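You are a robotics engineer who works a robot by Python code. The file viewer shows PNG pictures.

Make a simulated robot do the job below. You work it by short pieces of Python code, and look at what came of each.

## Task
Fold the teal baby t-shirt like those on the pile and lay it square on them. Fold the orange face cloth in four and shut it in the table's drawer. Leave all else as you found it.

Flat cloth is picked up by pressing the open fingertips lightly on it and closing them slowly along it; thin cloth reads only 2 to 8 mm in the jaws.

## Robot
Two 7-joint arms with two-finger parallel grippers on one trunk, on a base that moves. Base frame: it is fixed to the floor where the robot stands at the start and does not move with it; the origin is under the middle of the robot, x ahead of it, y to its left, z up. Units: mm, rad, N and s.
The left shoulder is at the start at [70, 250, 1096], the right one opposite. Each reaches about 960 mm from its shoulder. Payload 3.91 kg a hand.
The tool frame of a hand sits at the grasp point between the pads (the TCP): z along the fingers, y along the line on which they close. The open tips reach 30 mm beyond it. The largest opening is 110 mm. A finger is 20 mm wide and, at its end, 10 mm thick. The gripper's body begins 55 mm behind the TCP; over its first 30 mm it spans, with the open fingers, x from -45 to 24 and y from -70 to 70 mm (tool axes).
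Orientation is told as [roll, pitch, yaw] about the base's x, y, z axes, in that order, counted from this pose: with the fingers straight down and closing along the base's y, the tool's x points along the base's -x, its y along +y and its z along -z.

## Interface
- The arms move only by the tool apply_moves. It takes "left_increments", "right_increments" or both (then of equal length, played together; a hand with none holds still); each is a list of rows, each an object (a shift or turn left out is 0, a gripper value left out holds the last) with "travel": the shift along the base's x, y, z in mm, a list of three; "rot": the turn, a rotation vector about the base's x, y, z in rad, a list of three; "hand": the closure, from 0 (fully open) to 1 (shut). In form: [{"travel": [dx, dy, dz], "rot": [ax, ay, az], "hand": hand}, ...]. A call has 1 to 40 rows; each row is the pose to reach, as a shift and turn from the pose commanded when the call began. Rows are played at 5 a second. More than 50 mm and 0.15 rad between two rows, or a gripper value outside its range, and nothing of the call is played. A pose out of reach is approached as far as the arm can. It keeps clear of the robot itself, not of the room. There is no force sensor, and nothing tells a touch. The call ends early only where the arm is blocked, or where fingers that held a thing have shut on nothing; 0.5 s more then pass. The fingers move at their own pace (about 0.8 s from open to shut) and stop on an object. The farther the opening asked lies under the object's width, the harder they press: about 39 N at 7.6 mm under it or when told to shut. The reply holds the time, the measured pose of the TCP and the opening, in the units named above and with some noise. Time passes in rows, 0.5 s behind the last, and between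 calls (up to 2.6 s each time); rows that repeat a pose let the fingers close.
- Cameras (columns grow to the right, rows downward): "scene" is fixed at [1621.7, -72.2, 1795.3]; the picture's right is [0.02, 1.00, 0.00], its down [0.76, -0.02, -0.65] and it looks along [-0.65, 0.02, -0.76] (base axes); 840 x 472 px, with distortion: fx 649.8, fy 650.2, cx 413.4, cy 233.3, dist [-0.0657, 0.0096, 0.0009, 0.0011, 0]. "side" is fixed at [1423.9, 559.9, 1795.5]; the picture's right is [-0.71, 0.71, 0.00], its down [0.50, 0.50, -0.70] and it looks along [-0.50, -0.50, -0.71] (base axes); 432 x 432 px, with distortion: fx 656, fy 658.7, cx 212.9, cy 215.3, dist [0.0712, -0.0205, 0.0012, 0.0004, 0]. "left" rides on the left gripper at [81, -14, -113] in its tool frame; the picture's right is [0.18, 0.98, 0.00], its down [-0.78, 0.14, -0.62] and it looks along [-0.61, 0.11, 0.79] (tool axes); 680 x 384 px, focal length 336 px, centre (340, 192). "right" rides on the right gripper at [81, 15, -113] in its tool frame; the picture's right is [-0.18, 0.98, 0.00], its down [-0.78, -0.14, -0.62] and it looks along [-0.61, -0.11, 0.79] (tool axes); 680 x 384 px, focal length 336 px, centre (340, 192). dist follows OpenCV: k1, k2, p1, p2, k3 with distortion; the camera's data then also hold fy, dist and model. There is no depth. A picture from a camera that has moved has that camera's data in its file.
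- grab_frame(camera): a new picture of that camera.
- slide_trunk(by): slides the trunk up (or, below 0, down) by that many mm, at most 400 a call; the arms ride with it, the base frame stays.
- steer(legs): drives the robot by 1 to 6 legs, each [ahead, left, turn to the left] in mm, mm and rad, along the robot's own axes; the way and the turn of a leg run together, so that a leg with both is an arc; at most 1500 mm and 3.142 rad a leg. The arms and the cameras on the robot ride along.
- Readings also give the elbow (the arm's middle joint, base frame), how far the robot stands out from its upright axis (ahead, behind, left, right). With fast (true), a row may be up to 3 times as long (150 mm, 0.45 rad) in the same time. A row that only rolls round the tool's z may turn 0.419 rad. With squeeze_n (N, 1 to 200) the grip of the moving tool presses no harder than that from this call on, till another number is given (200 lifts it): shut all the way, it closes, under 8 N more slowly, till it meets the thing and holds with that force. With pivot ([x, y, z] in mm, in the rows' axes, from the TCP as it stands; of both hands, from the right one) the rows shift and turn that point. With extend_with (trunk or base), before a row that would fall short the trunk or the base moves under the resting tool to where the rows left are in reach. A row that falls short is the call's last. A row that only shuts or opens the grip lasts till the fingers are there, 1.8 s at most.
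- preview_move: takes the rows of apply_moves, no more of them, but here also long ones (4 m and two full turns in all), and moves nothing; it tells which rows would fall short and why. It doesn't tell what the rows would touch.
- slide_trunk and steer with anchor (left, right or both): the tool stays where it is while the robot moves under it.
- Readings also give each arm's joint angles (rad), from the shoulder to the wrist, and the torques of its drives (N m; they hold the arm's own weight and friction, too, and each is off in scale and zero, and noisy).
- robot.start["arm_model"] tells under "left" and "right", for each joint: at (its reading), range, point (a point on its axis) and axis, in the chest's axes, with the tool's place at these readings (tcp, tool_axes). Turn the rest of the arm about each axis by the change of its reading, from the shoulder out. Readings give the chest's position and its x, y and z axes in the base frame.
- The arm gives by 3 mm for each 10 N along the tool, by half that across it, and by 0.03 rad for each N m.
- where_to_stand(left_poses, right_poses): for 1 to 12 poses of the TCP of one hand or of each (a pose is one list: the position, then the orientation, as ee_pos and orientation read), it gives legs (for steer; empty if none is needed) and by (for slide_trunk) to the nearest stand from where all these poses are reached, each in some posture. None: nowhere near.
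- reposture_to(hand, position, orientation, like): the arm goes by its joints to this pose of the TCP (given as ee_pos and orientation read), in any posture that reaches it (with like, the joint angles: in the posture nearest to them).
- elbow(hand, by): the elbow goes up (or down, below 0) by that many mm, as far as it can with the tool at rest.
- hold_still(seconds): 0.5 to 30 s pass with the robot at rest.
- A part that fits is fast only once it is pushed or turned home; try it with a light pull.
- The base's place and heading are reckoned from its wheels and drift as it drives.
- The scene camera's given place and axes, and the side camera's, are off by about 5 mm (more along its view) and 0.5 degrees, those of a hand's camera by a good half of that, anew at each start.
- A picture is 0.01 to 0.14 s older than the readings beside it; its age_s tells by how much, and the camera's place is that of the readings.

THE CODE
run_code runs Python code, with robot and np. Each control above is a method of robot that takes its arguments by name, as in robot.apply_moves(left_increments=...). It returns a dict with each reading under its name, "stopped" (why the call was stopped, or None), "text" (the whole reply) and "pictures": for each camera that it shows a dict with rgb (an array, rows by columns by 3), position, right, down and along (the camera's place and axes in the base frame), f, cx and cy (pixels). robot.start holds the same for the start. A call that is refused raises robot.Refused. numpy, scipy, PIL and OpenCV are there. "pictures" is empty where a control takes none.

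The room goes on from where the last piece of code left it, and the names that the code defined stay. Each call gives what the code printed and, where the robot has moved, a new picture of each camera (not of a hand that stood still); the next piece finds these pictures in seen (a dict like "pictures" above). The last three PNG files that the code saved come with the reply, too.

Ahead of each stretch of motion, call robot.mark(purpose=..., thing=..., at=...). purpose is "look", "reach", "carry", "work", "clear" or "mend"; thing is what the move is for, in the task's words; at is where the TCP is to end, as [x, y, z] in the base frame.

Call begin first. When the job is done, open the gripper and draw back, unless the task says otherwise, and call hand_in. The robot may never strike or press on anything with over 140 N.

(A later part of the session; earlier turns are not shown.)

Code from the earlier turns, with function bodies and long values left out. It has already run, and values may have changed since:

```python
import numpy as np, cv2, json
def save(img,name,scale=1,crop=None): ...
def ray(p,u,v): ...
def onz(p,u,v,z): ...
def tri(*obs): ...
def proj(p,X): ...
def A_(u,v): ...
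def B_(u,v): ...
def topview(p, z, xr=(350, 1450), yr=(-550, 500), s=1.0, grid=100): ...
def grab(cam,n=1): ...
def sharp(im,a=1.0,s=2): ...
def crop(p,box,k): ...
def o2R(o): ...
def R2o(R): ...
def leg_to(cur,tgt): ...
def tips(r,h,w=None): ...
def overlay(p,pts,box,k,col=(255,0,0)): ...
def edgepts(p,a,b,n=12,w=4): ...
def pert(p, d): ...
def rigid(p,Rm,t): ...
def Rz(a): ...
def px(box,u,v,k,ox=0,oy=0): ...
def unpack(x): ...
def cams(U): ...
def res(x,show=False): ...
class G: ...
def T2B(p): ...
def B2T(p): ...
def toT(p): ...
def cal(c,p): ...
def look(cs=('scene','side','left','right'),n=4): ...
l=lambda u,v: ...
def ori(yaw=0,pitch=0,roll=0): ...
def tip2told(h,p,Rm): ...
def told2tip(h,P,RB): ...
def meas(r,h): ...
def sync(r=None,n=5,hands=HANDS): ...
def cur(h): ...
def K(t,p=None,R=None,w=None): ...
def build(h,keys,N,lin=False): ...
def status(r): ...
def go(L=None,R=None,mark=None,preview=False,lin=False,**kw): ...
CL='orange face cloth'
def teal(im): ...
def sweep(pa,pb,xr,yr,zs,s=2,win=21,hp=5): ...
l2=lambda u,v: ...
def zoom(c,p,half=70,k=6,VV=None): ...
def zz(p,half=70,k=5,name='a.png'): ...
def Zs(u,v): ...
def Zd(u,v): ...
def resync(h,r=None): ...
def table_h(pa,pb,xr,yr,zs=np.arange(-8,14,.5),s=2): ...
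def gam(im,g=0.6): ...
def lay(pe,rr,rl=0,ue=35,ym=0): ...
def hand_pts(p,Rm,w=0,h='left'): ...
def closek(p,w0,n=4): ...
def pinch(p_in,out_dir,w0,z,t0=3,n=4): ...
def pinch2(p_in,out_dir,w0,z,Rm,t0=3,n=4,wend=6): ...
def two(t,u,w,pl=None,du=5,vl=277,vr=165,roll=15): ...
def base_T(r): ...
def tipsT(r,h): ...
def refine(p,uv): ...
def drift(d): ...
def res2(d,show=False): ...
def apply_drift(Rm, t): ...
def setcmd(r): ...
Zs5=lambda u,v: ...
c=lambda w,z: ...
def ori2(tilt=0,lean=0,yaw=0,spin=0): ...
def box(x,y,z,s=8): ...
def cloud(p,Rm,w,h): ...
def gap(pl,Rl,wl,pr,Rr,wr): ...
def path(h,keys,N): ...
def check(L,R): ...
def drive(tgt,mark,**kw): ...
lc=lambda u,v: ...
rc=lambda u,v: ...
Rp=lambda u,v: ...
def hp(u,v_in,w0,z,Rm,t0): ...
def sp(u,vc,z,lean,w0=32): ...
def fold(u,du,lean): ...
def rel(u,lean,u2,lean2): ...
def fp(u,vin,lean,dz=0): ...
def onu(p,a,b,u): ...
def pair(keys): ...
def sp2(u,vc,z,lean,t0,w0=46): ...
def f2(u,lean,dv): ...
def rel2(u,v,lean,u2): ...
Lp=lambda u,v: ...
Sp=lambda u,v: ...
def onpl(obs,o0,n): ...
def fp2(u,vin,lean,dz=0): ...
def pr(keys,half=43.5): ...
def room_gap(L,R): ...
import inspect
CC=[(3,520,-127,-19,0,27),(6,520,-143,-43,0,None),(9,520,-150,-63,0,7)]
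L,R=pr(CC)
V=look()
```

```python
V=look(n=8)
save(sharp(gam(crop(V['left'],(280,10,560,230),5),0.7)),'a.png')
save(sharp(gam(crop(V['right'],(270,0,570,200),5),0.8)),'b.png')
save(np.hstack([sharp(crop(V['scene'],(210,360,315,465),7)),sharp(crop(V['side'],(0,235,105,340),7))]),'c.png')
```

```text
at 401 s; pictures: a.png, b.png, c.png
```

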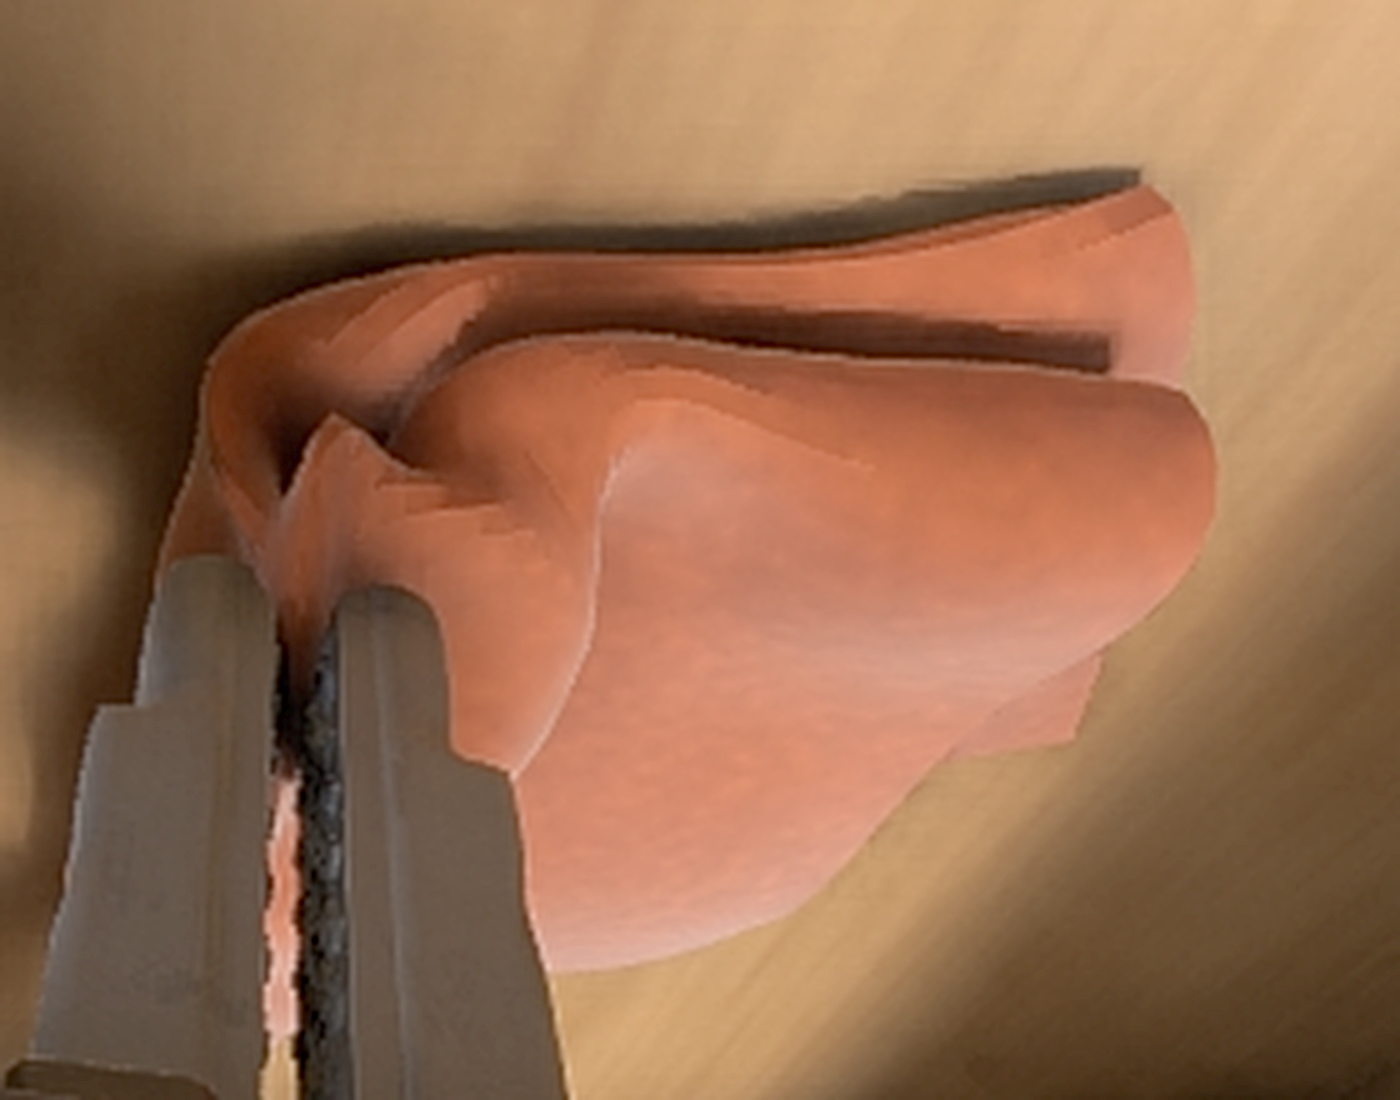

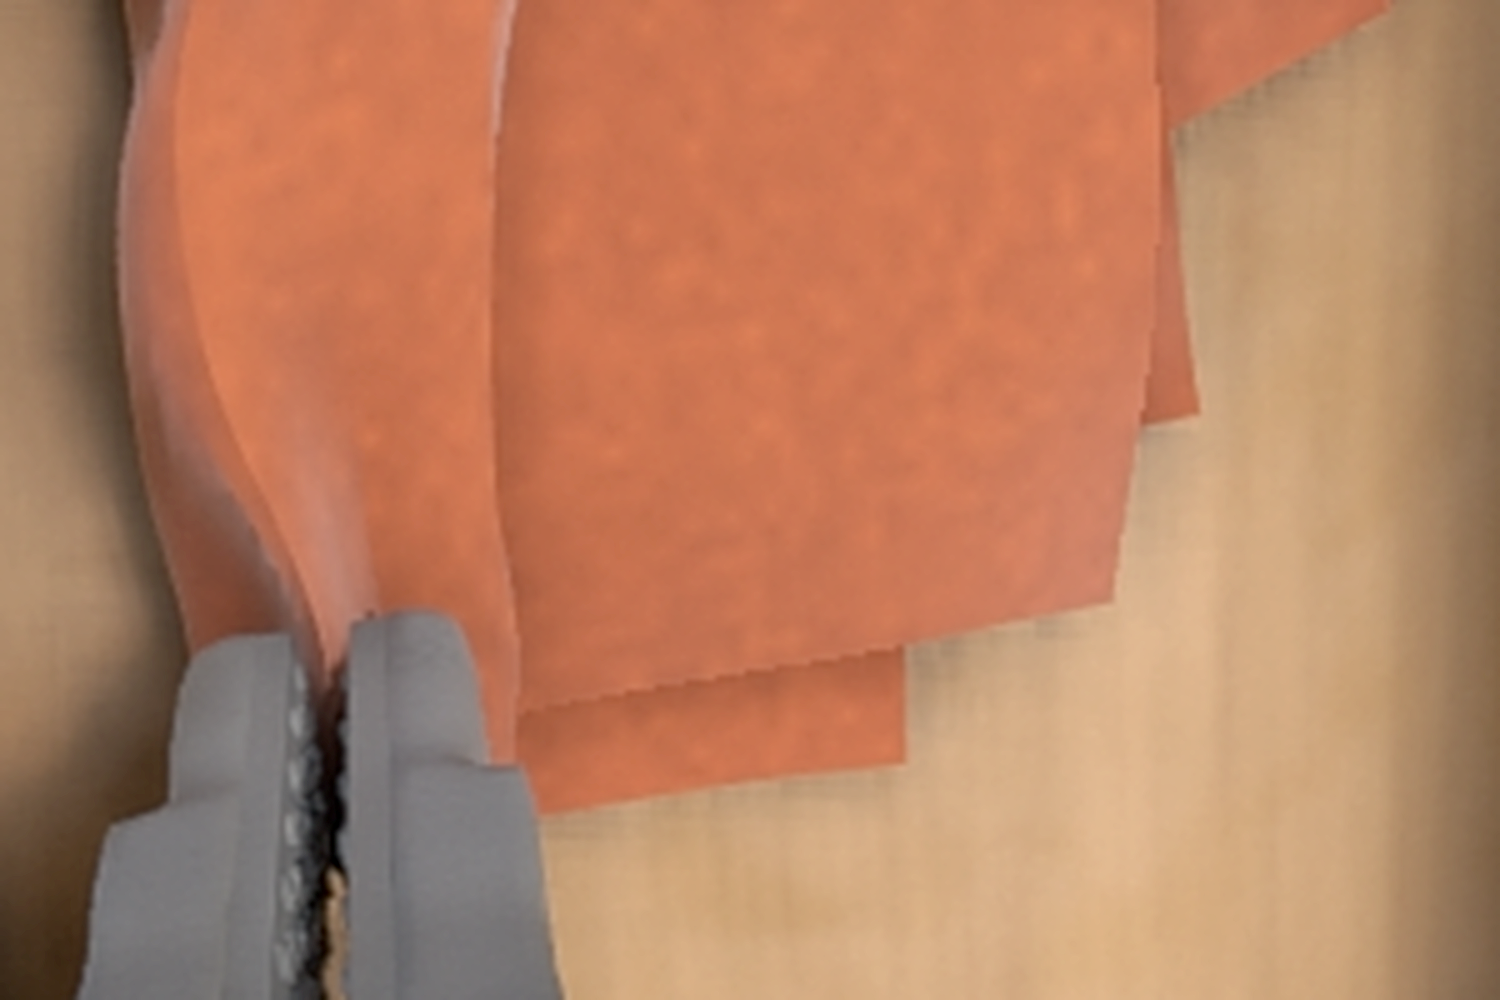

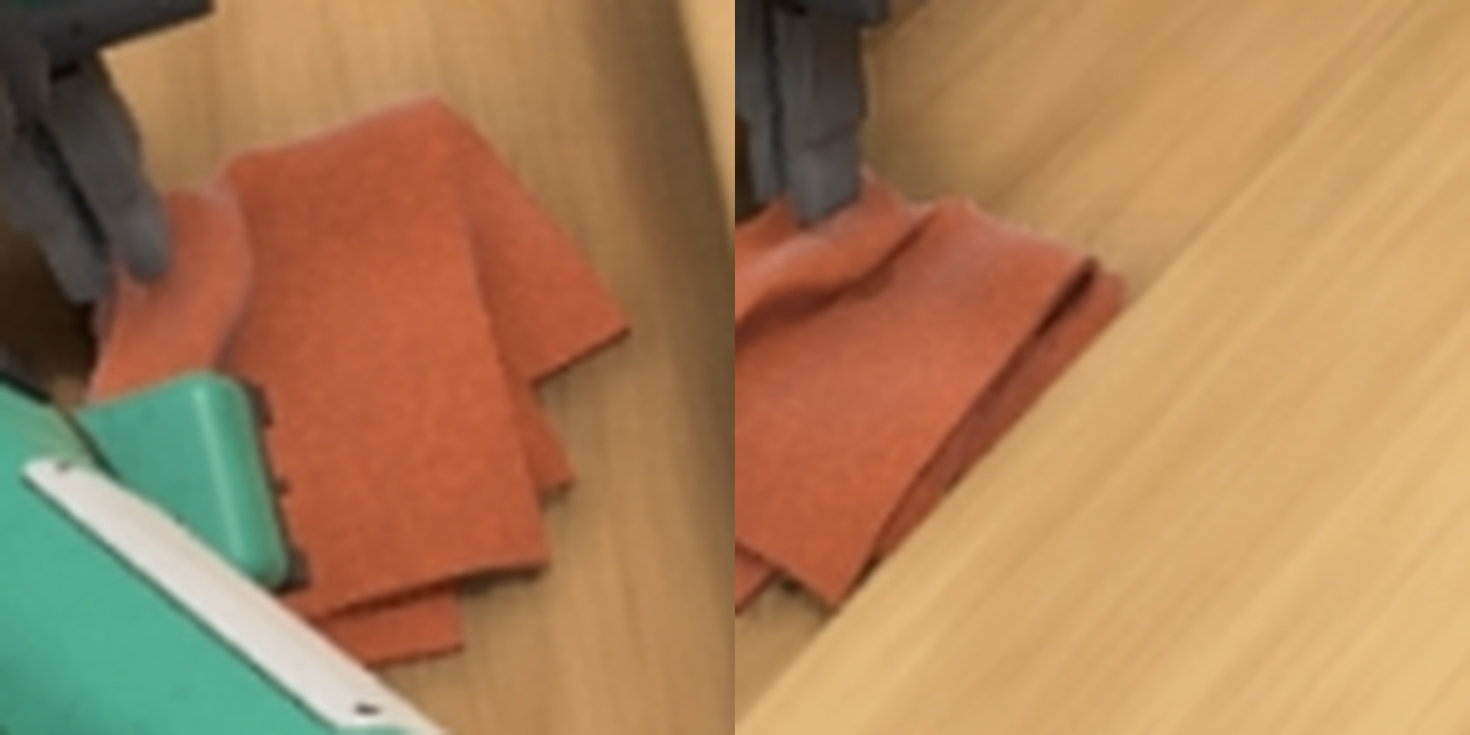

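```python
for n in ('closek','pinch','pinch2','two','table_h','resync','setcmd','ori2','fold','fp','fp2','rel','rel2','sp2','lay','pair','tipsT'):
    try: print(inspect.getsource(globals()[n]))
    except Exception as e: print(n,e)
print(G.w,G.off)
am=robot.start['arm_model']
print([np.round(j['range'],2) for j in am['left']['joints']] if 'joints' in am['left'] else am['left'].keys())
```

```text
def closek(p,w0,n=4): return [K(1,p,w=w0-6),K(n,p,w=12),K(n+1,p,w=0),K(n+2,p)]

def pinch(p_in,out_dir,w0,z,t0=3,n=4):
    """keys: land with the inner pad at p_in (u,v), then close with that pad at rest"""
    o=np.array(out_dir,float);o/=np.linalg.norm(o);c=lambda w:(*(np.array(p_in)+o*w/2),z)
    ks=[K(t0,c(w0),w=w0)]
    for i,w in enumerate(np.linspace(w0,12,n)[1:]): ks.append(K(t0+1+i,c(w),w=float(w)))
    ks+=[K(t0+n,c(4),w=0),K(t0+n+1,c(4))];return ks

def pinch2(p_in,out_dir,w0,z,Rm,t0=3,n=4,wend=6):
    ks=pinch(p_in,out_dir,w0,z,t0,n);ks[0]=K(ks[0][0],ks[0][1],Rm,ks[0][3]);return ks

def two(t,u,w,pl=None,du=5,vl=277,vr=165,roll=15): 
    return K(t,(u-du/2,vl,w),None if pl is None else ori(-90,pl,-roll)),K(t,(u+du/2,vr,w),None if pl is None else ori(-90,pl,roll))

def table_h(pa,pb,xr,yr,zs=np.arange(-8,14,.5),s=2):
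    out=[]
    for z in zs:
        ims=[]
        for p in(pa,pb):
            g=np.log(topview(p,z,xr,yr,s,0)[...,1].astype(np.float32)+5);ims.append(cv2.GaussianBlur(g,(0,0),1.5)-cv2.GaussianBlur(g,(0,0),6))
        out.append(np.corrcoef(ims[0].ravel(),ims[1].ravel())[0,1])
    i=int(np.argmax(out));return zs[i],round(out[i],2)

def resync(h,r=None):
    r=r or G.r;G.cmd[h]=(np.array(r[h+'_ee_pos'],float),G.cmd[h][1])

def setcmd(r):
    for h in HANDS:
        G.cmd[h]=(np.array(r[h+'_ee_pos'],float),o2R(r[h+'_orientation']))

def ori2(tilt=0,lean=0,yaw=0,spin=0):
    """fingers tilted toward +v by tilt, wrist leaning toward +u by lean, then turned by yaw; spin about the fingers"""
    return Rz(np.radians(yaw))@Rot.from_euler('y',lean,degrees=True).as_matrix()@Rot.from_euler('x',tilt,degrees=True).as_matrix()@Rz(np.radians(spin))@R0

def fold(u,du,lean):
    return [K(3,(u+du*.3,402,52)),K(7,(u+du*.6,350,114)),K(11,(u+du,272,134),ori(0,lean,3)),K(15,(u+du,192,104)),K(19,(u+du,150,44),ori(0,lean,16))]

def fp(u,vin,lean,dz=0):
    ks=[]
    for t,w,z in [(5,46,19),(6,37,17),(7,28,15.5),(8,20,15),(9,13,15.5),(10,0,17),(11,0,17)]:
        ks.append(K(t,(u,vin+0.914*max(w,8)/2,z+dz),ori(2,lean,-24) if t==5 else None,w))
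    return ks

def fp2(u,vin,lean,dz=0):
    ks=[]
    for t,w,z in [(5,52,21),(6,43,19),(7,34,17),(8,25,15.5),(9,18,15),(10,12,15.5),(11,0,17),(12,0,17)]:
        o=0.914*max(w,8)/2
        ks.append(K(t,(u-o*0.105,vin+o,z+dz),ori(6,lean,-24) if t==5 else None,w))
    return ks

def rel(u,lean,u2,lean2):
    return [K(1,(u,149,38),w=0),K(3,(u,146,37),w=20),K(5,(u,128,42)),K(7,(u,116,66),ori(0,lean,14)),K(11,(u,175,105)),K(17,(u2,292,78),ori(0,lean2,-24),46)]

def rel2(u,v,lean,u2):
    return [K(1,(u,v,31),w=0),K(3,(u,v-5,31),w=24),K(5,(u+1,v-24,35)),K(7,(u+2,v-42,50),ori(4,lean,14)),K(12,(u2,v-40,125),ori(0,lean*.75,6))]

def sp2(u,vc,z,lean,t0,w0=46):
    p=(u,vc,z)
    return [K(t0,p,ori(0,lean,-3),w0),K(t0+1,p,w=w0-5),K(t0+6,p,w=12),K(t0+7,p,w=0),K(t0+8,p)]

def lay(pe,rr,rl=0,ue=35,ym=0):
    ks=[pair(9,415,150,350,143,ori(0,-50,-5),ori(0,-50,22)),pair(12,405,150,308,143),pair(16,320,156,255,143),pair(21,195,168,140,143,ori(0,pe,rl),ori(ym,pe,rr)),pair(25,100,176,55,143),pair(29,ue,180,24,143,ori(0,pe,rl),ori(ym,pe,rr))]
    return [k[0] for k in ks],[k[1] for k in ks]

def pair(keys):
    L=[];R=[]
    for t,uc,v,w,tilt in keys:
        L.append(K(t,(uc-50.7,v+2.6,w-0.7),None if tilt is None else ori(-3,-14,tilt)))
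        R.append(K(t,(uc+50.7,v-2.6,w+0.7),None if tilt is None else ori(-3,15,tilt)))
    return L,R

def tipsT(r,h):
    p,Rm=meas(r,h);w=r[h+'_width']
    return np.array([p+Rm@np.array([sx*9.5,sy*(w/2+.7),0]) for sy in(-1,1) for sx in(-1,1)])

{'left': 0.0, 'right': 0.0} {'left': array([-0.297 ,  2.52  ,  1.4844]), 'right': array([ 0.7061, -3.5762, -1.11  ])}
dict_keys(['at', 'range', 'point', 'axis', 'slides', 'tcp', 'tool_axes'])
at 401 s; pictures: none, as the robot has not moved
```

```python
L=[K(1,(476.5,-150,-63),w=0),K(3,(476.5,-151,-63),w=22),K(6,(474,-150,-25),ori(-6,-16,5)),K(12,(505,-112,10)),K(19,(560,-80,-28),ori(-90,6,0),32)]
R=[K(1,(563.5,-150,-63),w=0),K(3,(563.5,-151,-63),w=22),K(6,(574,-150,-22),ori(6,19,5)),K(12,(680,-120,35)),K(19,(725,-100,35),ori(90,16,0),40)]
room_gap(L,R);print(check(L,R))
print(np.round(am['left']['range'],2))
```

```text
Traceback (most recent call last):
  File "code180", line 3, in <module>
    room_gap(L,R);print(check(L,R))
    ~~~~~~~~^^^^^
  File "code167", line 13, in room_gap
    P=np.stack([cloud(*x,h) for x in path(h,ks,N)])
ValueError: all input arrays must have the same shape
at 401 s; pictures: none, as the robot has not moved
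```

```python
BOX={'top':((0,0,-20),(760,549,3.5)),'front':((75,-232,-102),(685,-212,-21)),'wall':((85,-213,-98),(675,-199,-31)),'side':((660,-213,-98),(676,30,-31)),'floor':((85,-213,-110),(675,200,-93))}
def room_gap(L,R):
    N=int(max(k[0] for ks in(L,R) if ks for k in ks));out=[]
    for h,ks in(('left',L),('right',R)):
        if not ks: continue
        Ps=[cloud(*x,h) for x in path(h,ks,N)]
        for n,(lo,hi) in BOX.items():
            d=np.array([np.linalg.norm(np.maximum(np.maximum(np.array(lo)-P,P-np.array(hi)),0),axis=-1).min() for P in Ps]);out.append((h[0],n,round(float(d.min()),1),int(d.argmin())+1))
    print(out)
room_gap(L,R);print(check(L,R))
print(np.round(am['left']['range'],2))
```

```text
[('l', 'top', 65.9, 17), ('l', 'front', 21.8, 1), ('l', 'wall', 17.2, 3), ('l', 'side', 71.4, 19), ('l', 'floor', 24.4, 3), ('r', 'top', 87.2, 3), ('r', 'front', 21.3, 1), ('r', 'wall', 17.2, 3), ('r', 'side', 38.7, 3), ('r', 'floor', 24.1, 3)]
min gap 35.5 at row 3
{'left': array([16.572,  0.115]), 'right': array([25.755,  0.111])}
every row is in reach
True
[[-1.15  2.97]
 [-0.4   2.57]
 [-2.57  2.57]
 [ 0.03  2.51]
 [-2.86  2.86]
 [-2.01  2.01]
 [-3.    3.  ]]
at 401 s; pictures: scene, side
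```

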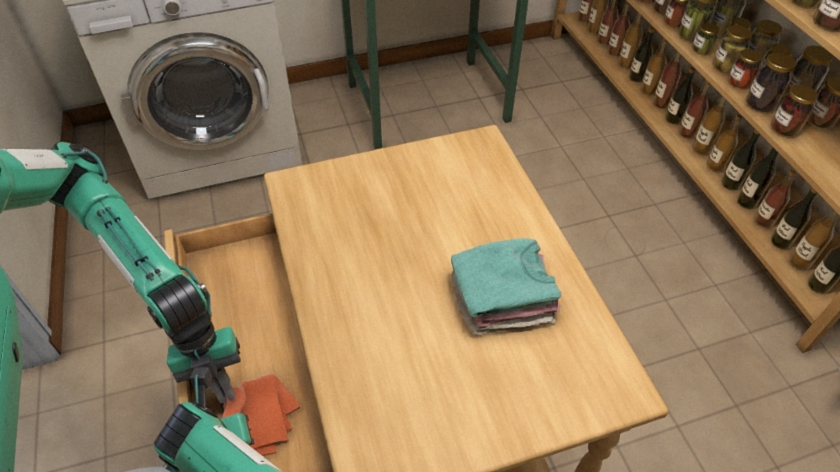

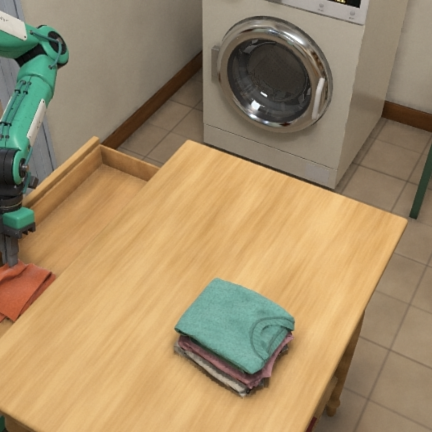

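```python
L=[K(1,(476.5,-150,-63),w=0),K(3,(476.5,-151,-63),w=22),K(6,(474,-150,-25),ori(-6,-16,5)),K(10,(482,-128,10),ori(-30,-10,3))]
R=[K(1,(563.5,-150,-63),w=0),K(3,(563.5,-151,-63),w=22),K(6,(574,-150,-22),ori(6,19,5)),K(10,(655,-128,28),ori(30,18,3))]
assert check(L,R)
r=go(L,R,mark=('clear',CL,'left'))
V=look()
zz((520,-110,-85),half=70,k=5,name='b.png')
```

```text
min gap 35.5 at row 3
{'left': array([16.103,  0.106]), 'right': array([32.855,  0.102])}
every row is in reach
left tip [ 482.1 -128.    10.3] err [ 0.1 -0.   0.3] rerr 0.004 w 22.3 q [ 0.5   0.79 -1.11  2.31  0.79 -1.55 -0.82] tq [11.1  4.8  6.2  4.6  0.   0.3  0.2] elb [  99. -263.  181.]
right tip [ 655.3 -128.1   28.5] err [ 0.3 -0.1  0.5] rerr 0.004 w 22.1 q [ 1.57  0.44 -2.23  2.26 -2.25  0.82 -0.04] tq [18.7  0.   7.3  4.2 -0.1 -0.2  0. ] elb [1027.  -45.  422.]
t 403.8 stopped None chest [ 619. -479.  436.]
at 404 s; pictures: scene, right, left, side, b.png
```

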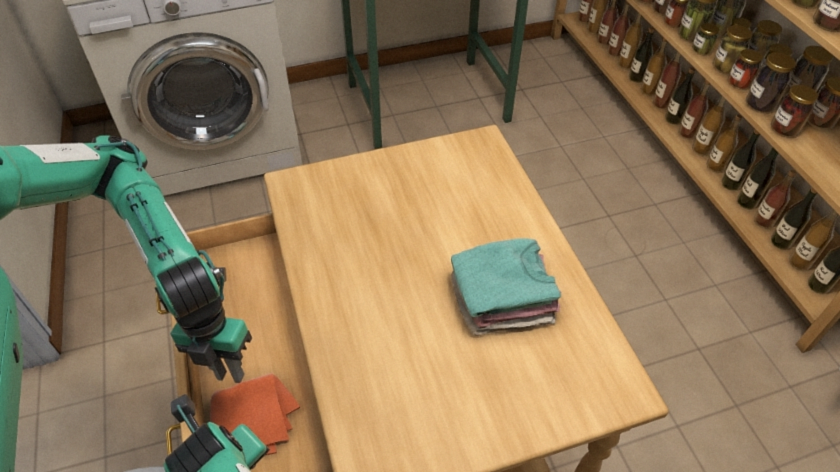

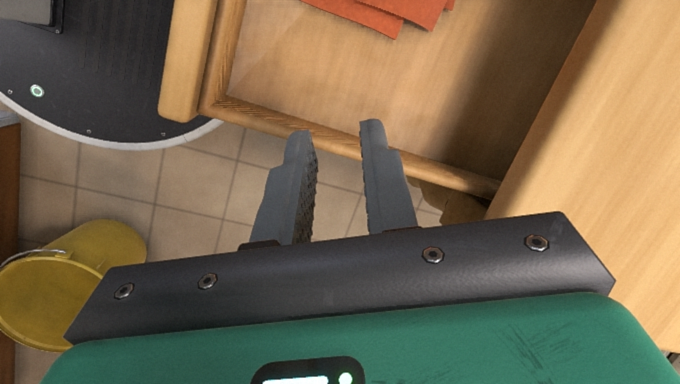

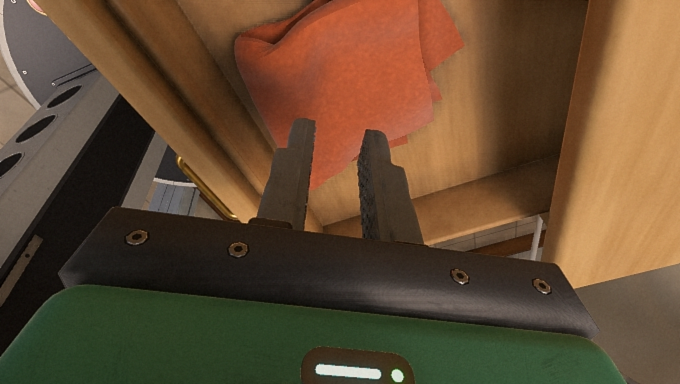

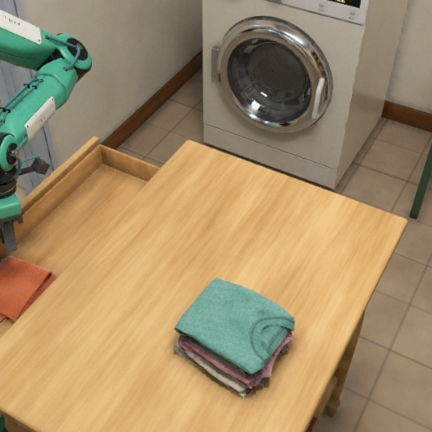

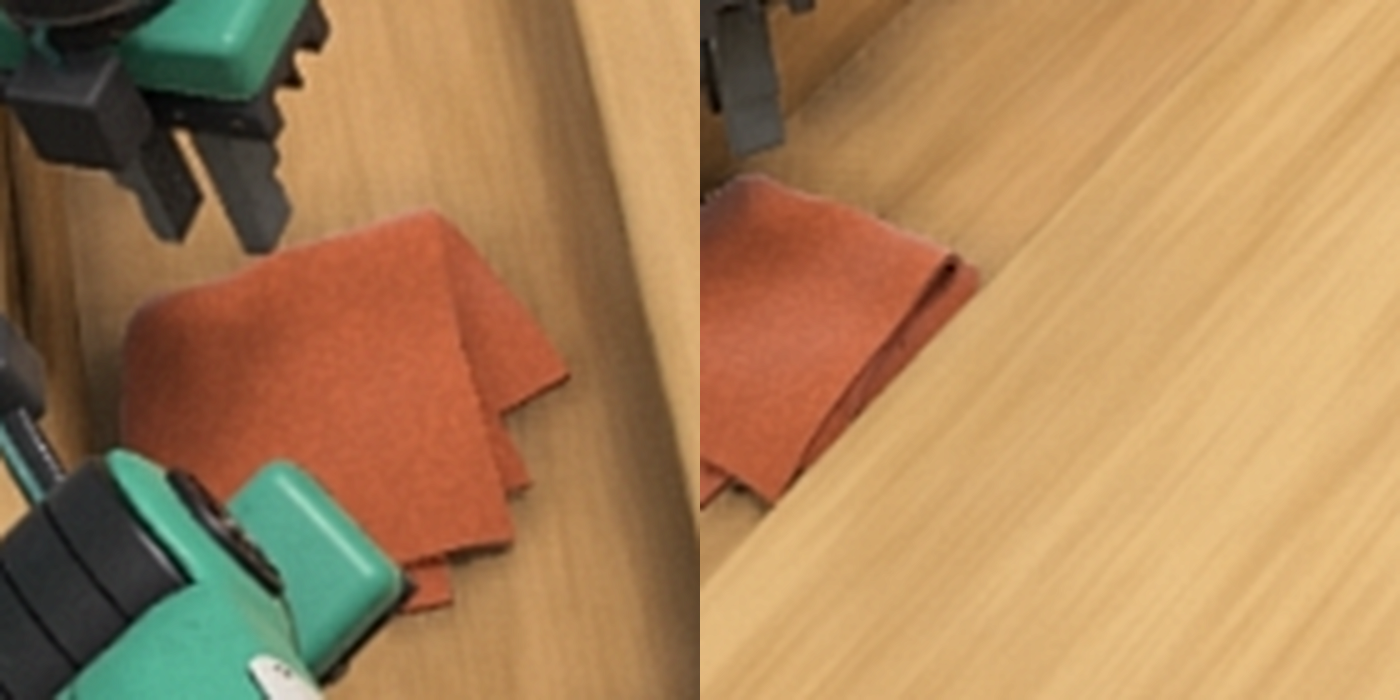

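```python
V=look(n=8)
save(np.hstack([sharp(gam(crop(V['left'],(360,10,490,170),6),0.8)),np.vstack([sharp(crop(V['right'],(350,0,480,60),6)),np.zeros((600,780,3),np.uint8)])]),'a.png')
zz((560,-80,-88),half=35,k=10,name='b.png')
```

```text
at 404 s; pictures: a.png, b.png
```

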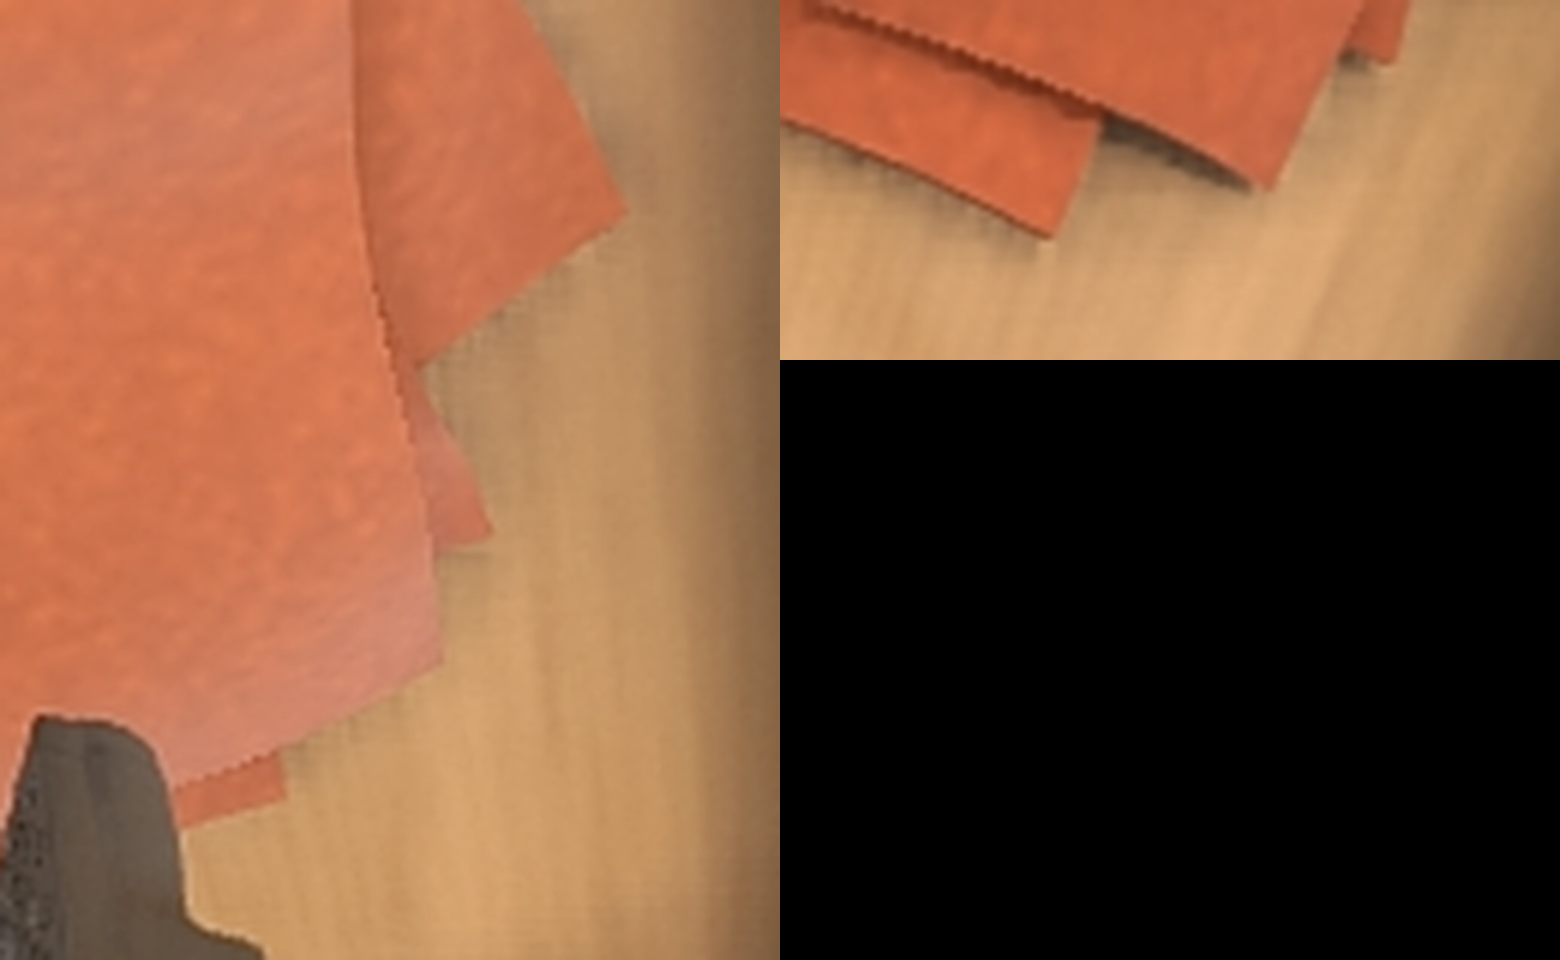

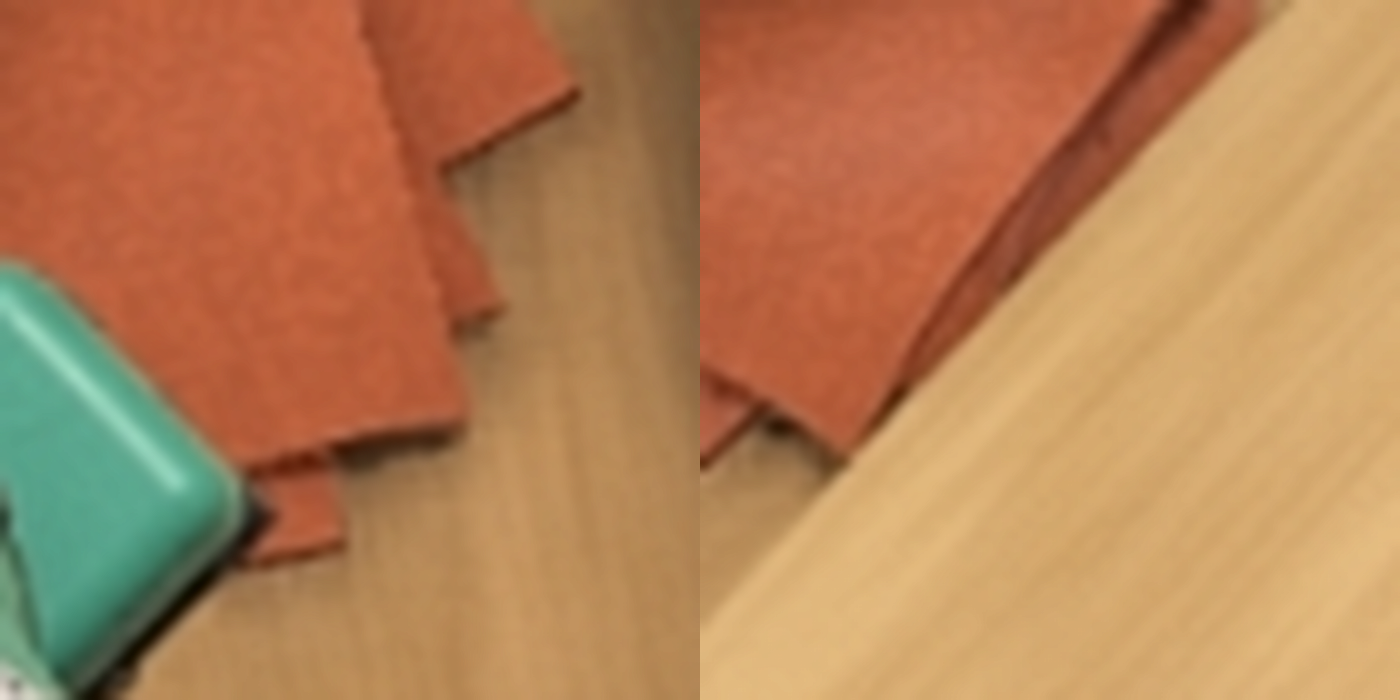

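```python
l_=lambda a,b:(V['left'],360+(a+.5)/6-.5,10+(b+.5)/6-.5)
r_=lambda a,b:(V['right'],350+(a-780+.5)/6-.5,(b+.5)/6-.5)
print('A',tri(l_(628,211),Zs(583,93)))
print('B',tri(l_(494,535),r_(1397,63),Zs(506,308)),tri(l_(494,535),r_(1397,63)))
print('C',tri(l_(443,661),r_(1272,191),Zs(467,425)),tri(l_(443,661),r_(1272,191)))
print('D',tri(l_(288,797),r_(1052,239),Zs(347,546)),tri(l_(288,797),r_(1052,239)))
print('B edge dir',onz(*l_(437,552),-90).round(1),onz(*r_(1345,47),-90).round(1))
print('C edge',onz(*r_(810,3),-84).round(1),onz(*l_(175,785),-84).round(1))
print('A edge',onz(*l_(420,367),-92).round(1))
```

```text
A (array([518.2, -31.1, -94.3]), [1.2, 1.2])
B (array([555.1, -51.6, -91.2]), [0.5, 1.6, 2.0]) (array([554.3, -51. , -90.6]), [0.6, 0.6])
C (array([573.9, -61.3, -92.1]), [1.1, 1.9, 2.9]) (array([573.1, -60. , -91.9]), [0.5, 0.5])
D (array([589.1, -86.3, -93. ]), [0.4, 1.7, 2.0]) (array([588.1, -85.6, -91.9]), [0.4, 0.4])
B edge dir [553.1 -59.4 -90. ] [555.3 -58.  -90. ]
C edge [ 575.4 -125.2  -84. ] [ 571.8 -101.7  -84. ]
A edge [526.8 -57.6 -92. ]
at 404 s; pictures: none, as the robot has not moved
```

```python
L=[K(5,(535,-92,-8)),K(10,(570,-72,-62),ori(-90,6,0),28)]
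R=[K(5,(712,-110,38)),K(10,(735,-100,38),ori(90,16,0),40)]
room_gap(L,R)
assert check(L,R)
r=go(L,R,mark=('mend',CL,'left'))
V=look()
def tipov(h,cam,dz,box,k):
    P=tipsT(G.r,h);im=sharp(gam(crop(V[cam],box,k),0.75)).copy()
    for Q,c in((P,(0,255,0)),(np.c_[P[:,:2],np.full(4,dz)],(0,0,255))):
        for q in proj(V[cam],Q): cv2.circle(im,(int((q[0]-box[0]+.5)*k),int((q[1]-box[1]+.5)*k)),4,c,-1)
    return im
save(tipov('left','left',-90,(220,0,470,200),5),'a.png')
```

```text
[('l', 'top', 45.2, 9), ('l', 'front', 69.2, 1), ('l', 'wall', 63.1, 1), ('l', 'side', 47.0, 10), ('l', 'floor', 28.4, 10), ('r', 'top', 93.8, 10), ('r', 'front', 77.3, 1), ('r', 'wall', 74.8, 1), ('r', 'side', 53.0, 1), ('r', 'floor', 115.0, 1)]
min gap 42.6 at row 10
{'left': array([18.192,  0.108]), 'right': array([16.278,  0.103])}
every row is in reach
left tip [571.2 -72.2 -62.2] err [ 1.2 -0.2 -0.2] rerr 0.004 w 28.3 q [ 0.8   0.4  -1.48  1.86  0.81 -1.65 -1.71] tq [16.6  0.5  6.7  4.9  0.  -0.1  0.3] elb [ 231. -142.  178.]
right tip [ 735.1 -100.7   38.9] err [ 0.1 -0.7  0.9] rerr 0.004 w 40.0 q [ 1.56  0.72 -2.18  2.25 -2.02  0.83 -1.49] tq [16.7 -0.3  7.4  4.  -0.1 -0.2 -0. ] elb [1121. -101.  424.]
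t 406.9 stopped None chest [ 620. -478.  439.]
at 407 s; pictures: scene, right, left, side, a.png
```

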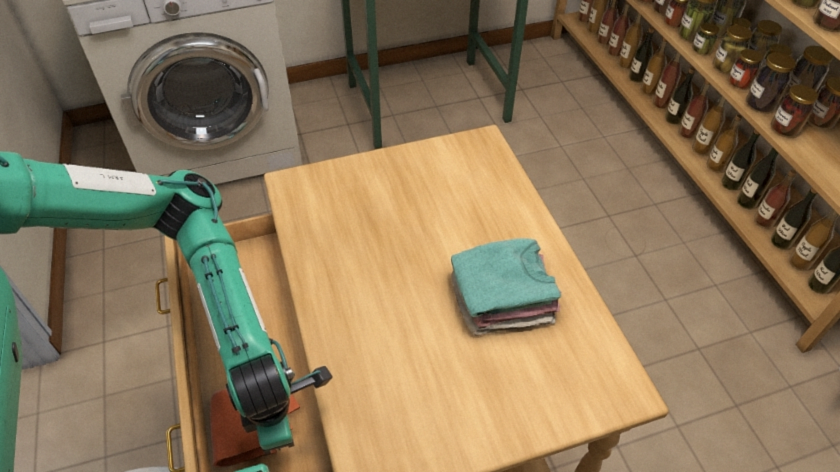

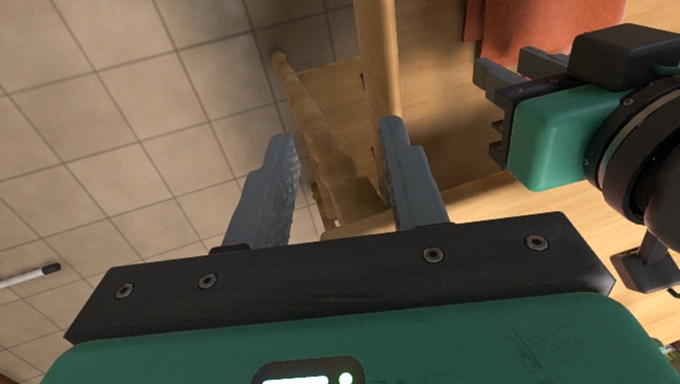

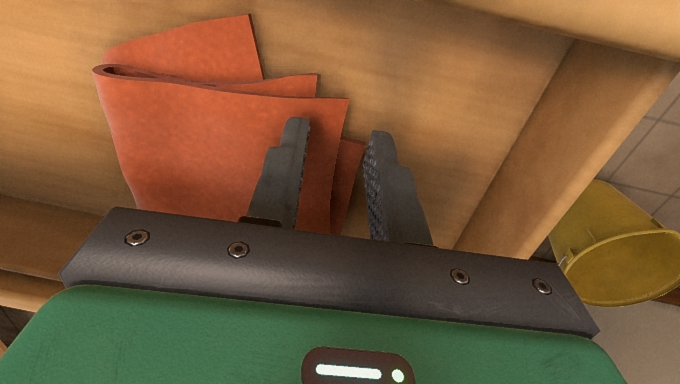

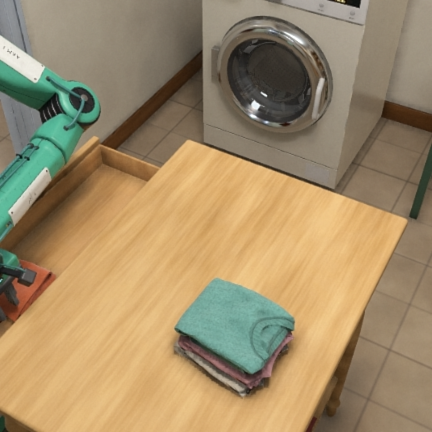

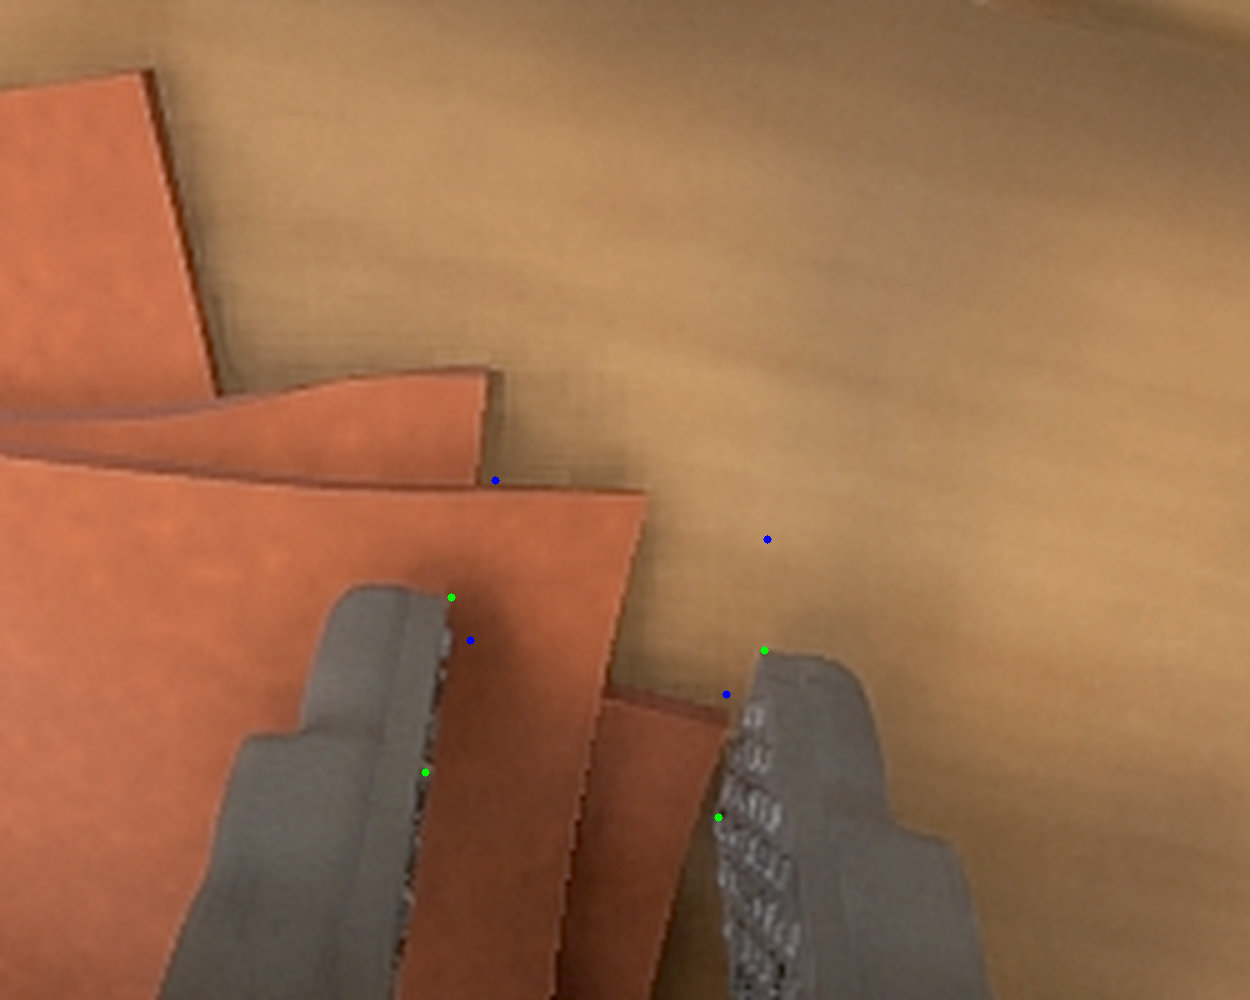

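```python
L=pinch((556,-71.5),(1,0),28,-93.5,t0=4,n=4)
r=go(L,None,mark=('mend',CL,'left'))
V=look(('left',))
save(sharp(gam(crop(V['left'],(220,0,470,200),4),0.75)),'a.png')
L=[K(3,(554,-72,-68)),K(6,(535,-78,-38),ori(-80,2,0))]
r=go(L,None,mark=('mend',CL,'left'))
V=look()
```

```text
left tip [559.3 -71.5 -89.8] err [1.3 0.  3.7] rerr 0.004 w 3.2 q [ 0.77  0.42 -1.5   1.81  0.78 -1.59 -1.74] tq [13.9  0.5  4.1  2.5 -0.   0.4  0.1] elb [ 225. -150.  173.]
right tip [ 734.6 -100.7   39. ] err [-0.4 -0.7  1. ] rerr 0.003 w 40.0 q [ 1.56  0.71 -2.18  2.25 -2.02  0.83 -1.49] tq [16.9  0.3  7.2  3.4 -0.  -0.3 -0. ] elb [1120. -100.  424.]
t 409.1 stopped None chest [ 620. -479.  439.]
left tip [534.8 -78.  -38.2] err [-0.2 -0.  -0.2] rerr 0.004 w 2.3 q [ 0.77  0.53 -1.41  1.99  0.83 -1.63 -1.58] tq [17.4  1.6  6.4  4.7  0.1 -0.2  0.3] elb [ 184. -163.  187.]
right tip [ 734.5 -100.5   39. ] err [-0.5 -0.5  1. ] rerr 0.004 w 40.0 q [ 1.56  0.71 -2.18  2.25 -2.02  0.83 -1.49] tq [16.9 -0.3  7.2  3.5  0.  -0.2  0. ] elb [1120. -100.  424.]
t 410.7 stopped None chest [ 620. -479.  439.]
at 411 s; pictures: scene, left, side, a.png
```

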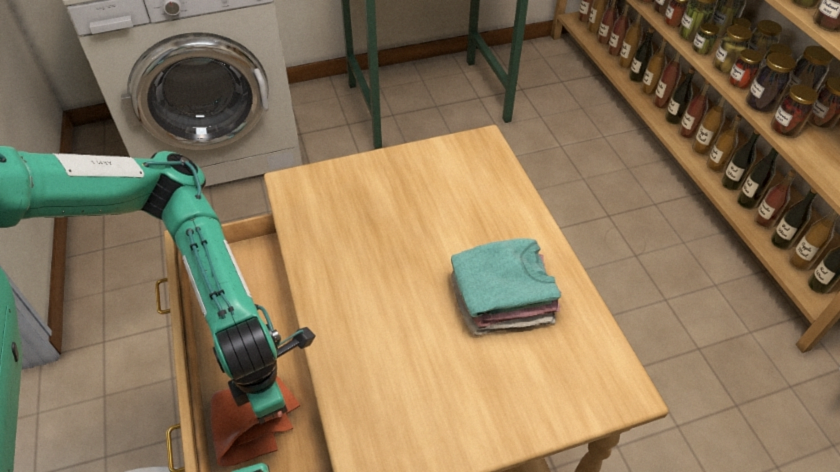

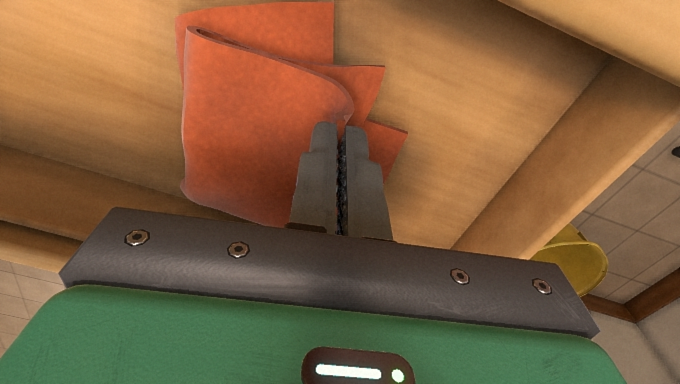

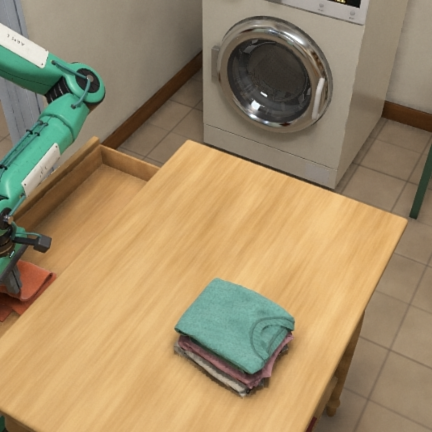

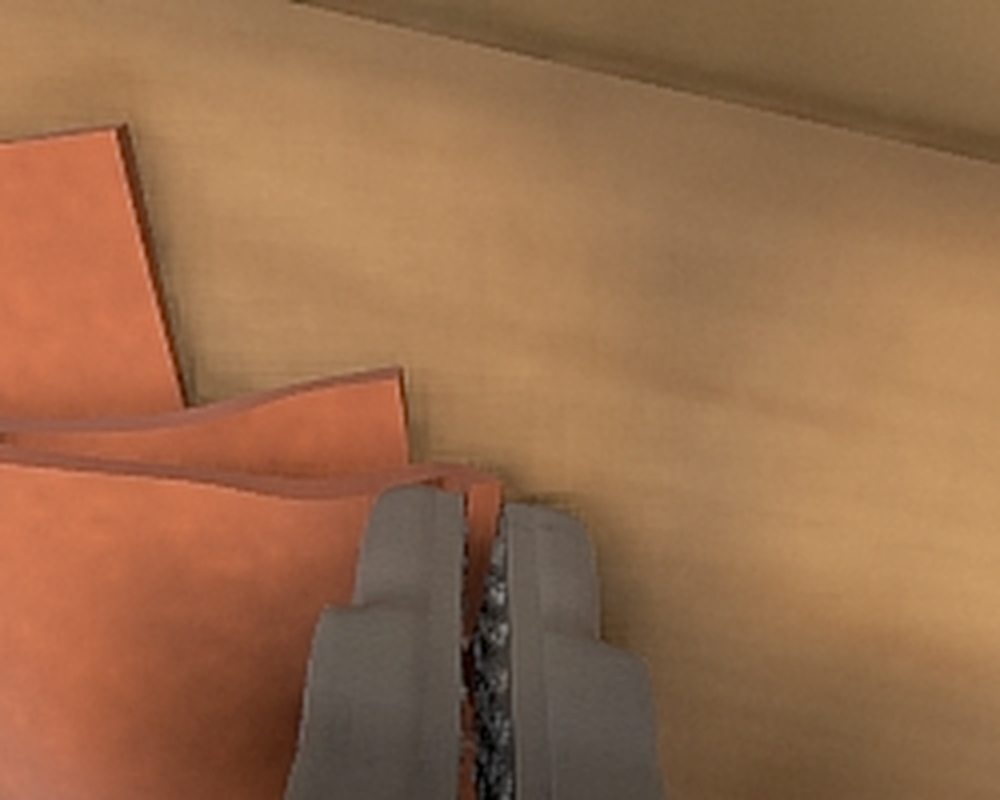

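```python
L=[K(5,(478,-98,-8)),K(10,(440,-112,12),ori(-40,-16,0))]
R=[K(5,(660,-99,15)),K(12,(582,-98,-62),ori(87,10,0),32)]
room_gap(L,R)
assert check(L,R)
r=go(L,R,mark=('mend',CL,'right'))
V=look()
save(tipov('right','right',-92,(220,0,470,200),5),'a.png')
```

```text
[('l', 'top', 59.0, 1), ('l', 'front', 91.4, 10), ('l', 'wall', 84.1, 10), ('l', 'side', 96.3, 1), ('l', 'floor', 57.2, 1), ('r', 'top', 54.0, 12), ('r', 'front', 91.5, 12), ('r', 'wall', 83.7, 12), ('r', 'side', 15.7, 8), ('r', 'floor', 26.2, 12)]
min gap 61.1 at row 12
{'left': array([18.345,  0.076]), 'right': array([20.997,  0.01 ])}
every row is in reach
left tip [ 440.1 -112.1   12.3] err [ 0.1 -0.1  0.3] rerr 0.004 w 2.3 q [ 0.54  0.97 -1.1   2.26  1.01 -1.32 -1.13] tq [12.4  6.5  7.1  4.3  0.1  0.3  0.3] elb [  50. -279.  235.]
right tip [582.  -98.1 -61. ] err [ 0.  -0.1  1. ] rerr 0.006 w 31.1 q [ 1.31  0.22 -2.1   1.88 -2.09  0.95 -1.23] tq [19.  -1.4  7.9  3.7 -0.  -0.2 -0.1] elb [942. -35. 326.]
t 414.4 stopped None chest [ 618. -478.  436.]
at 414 s; pictures: scene, right, left, side, a.png
```

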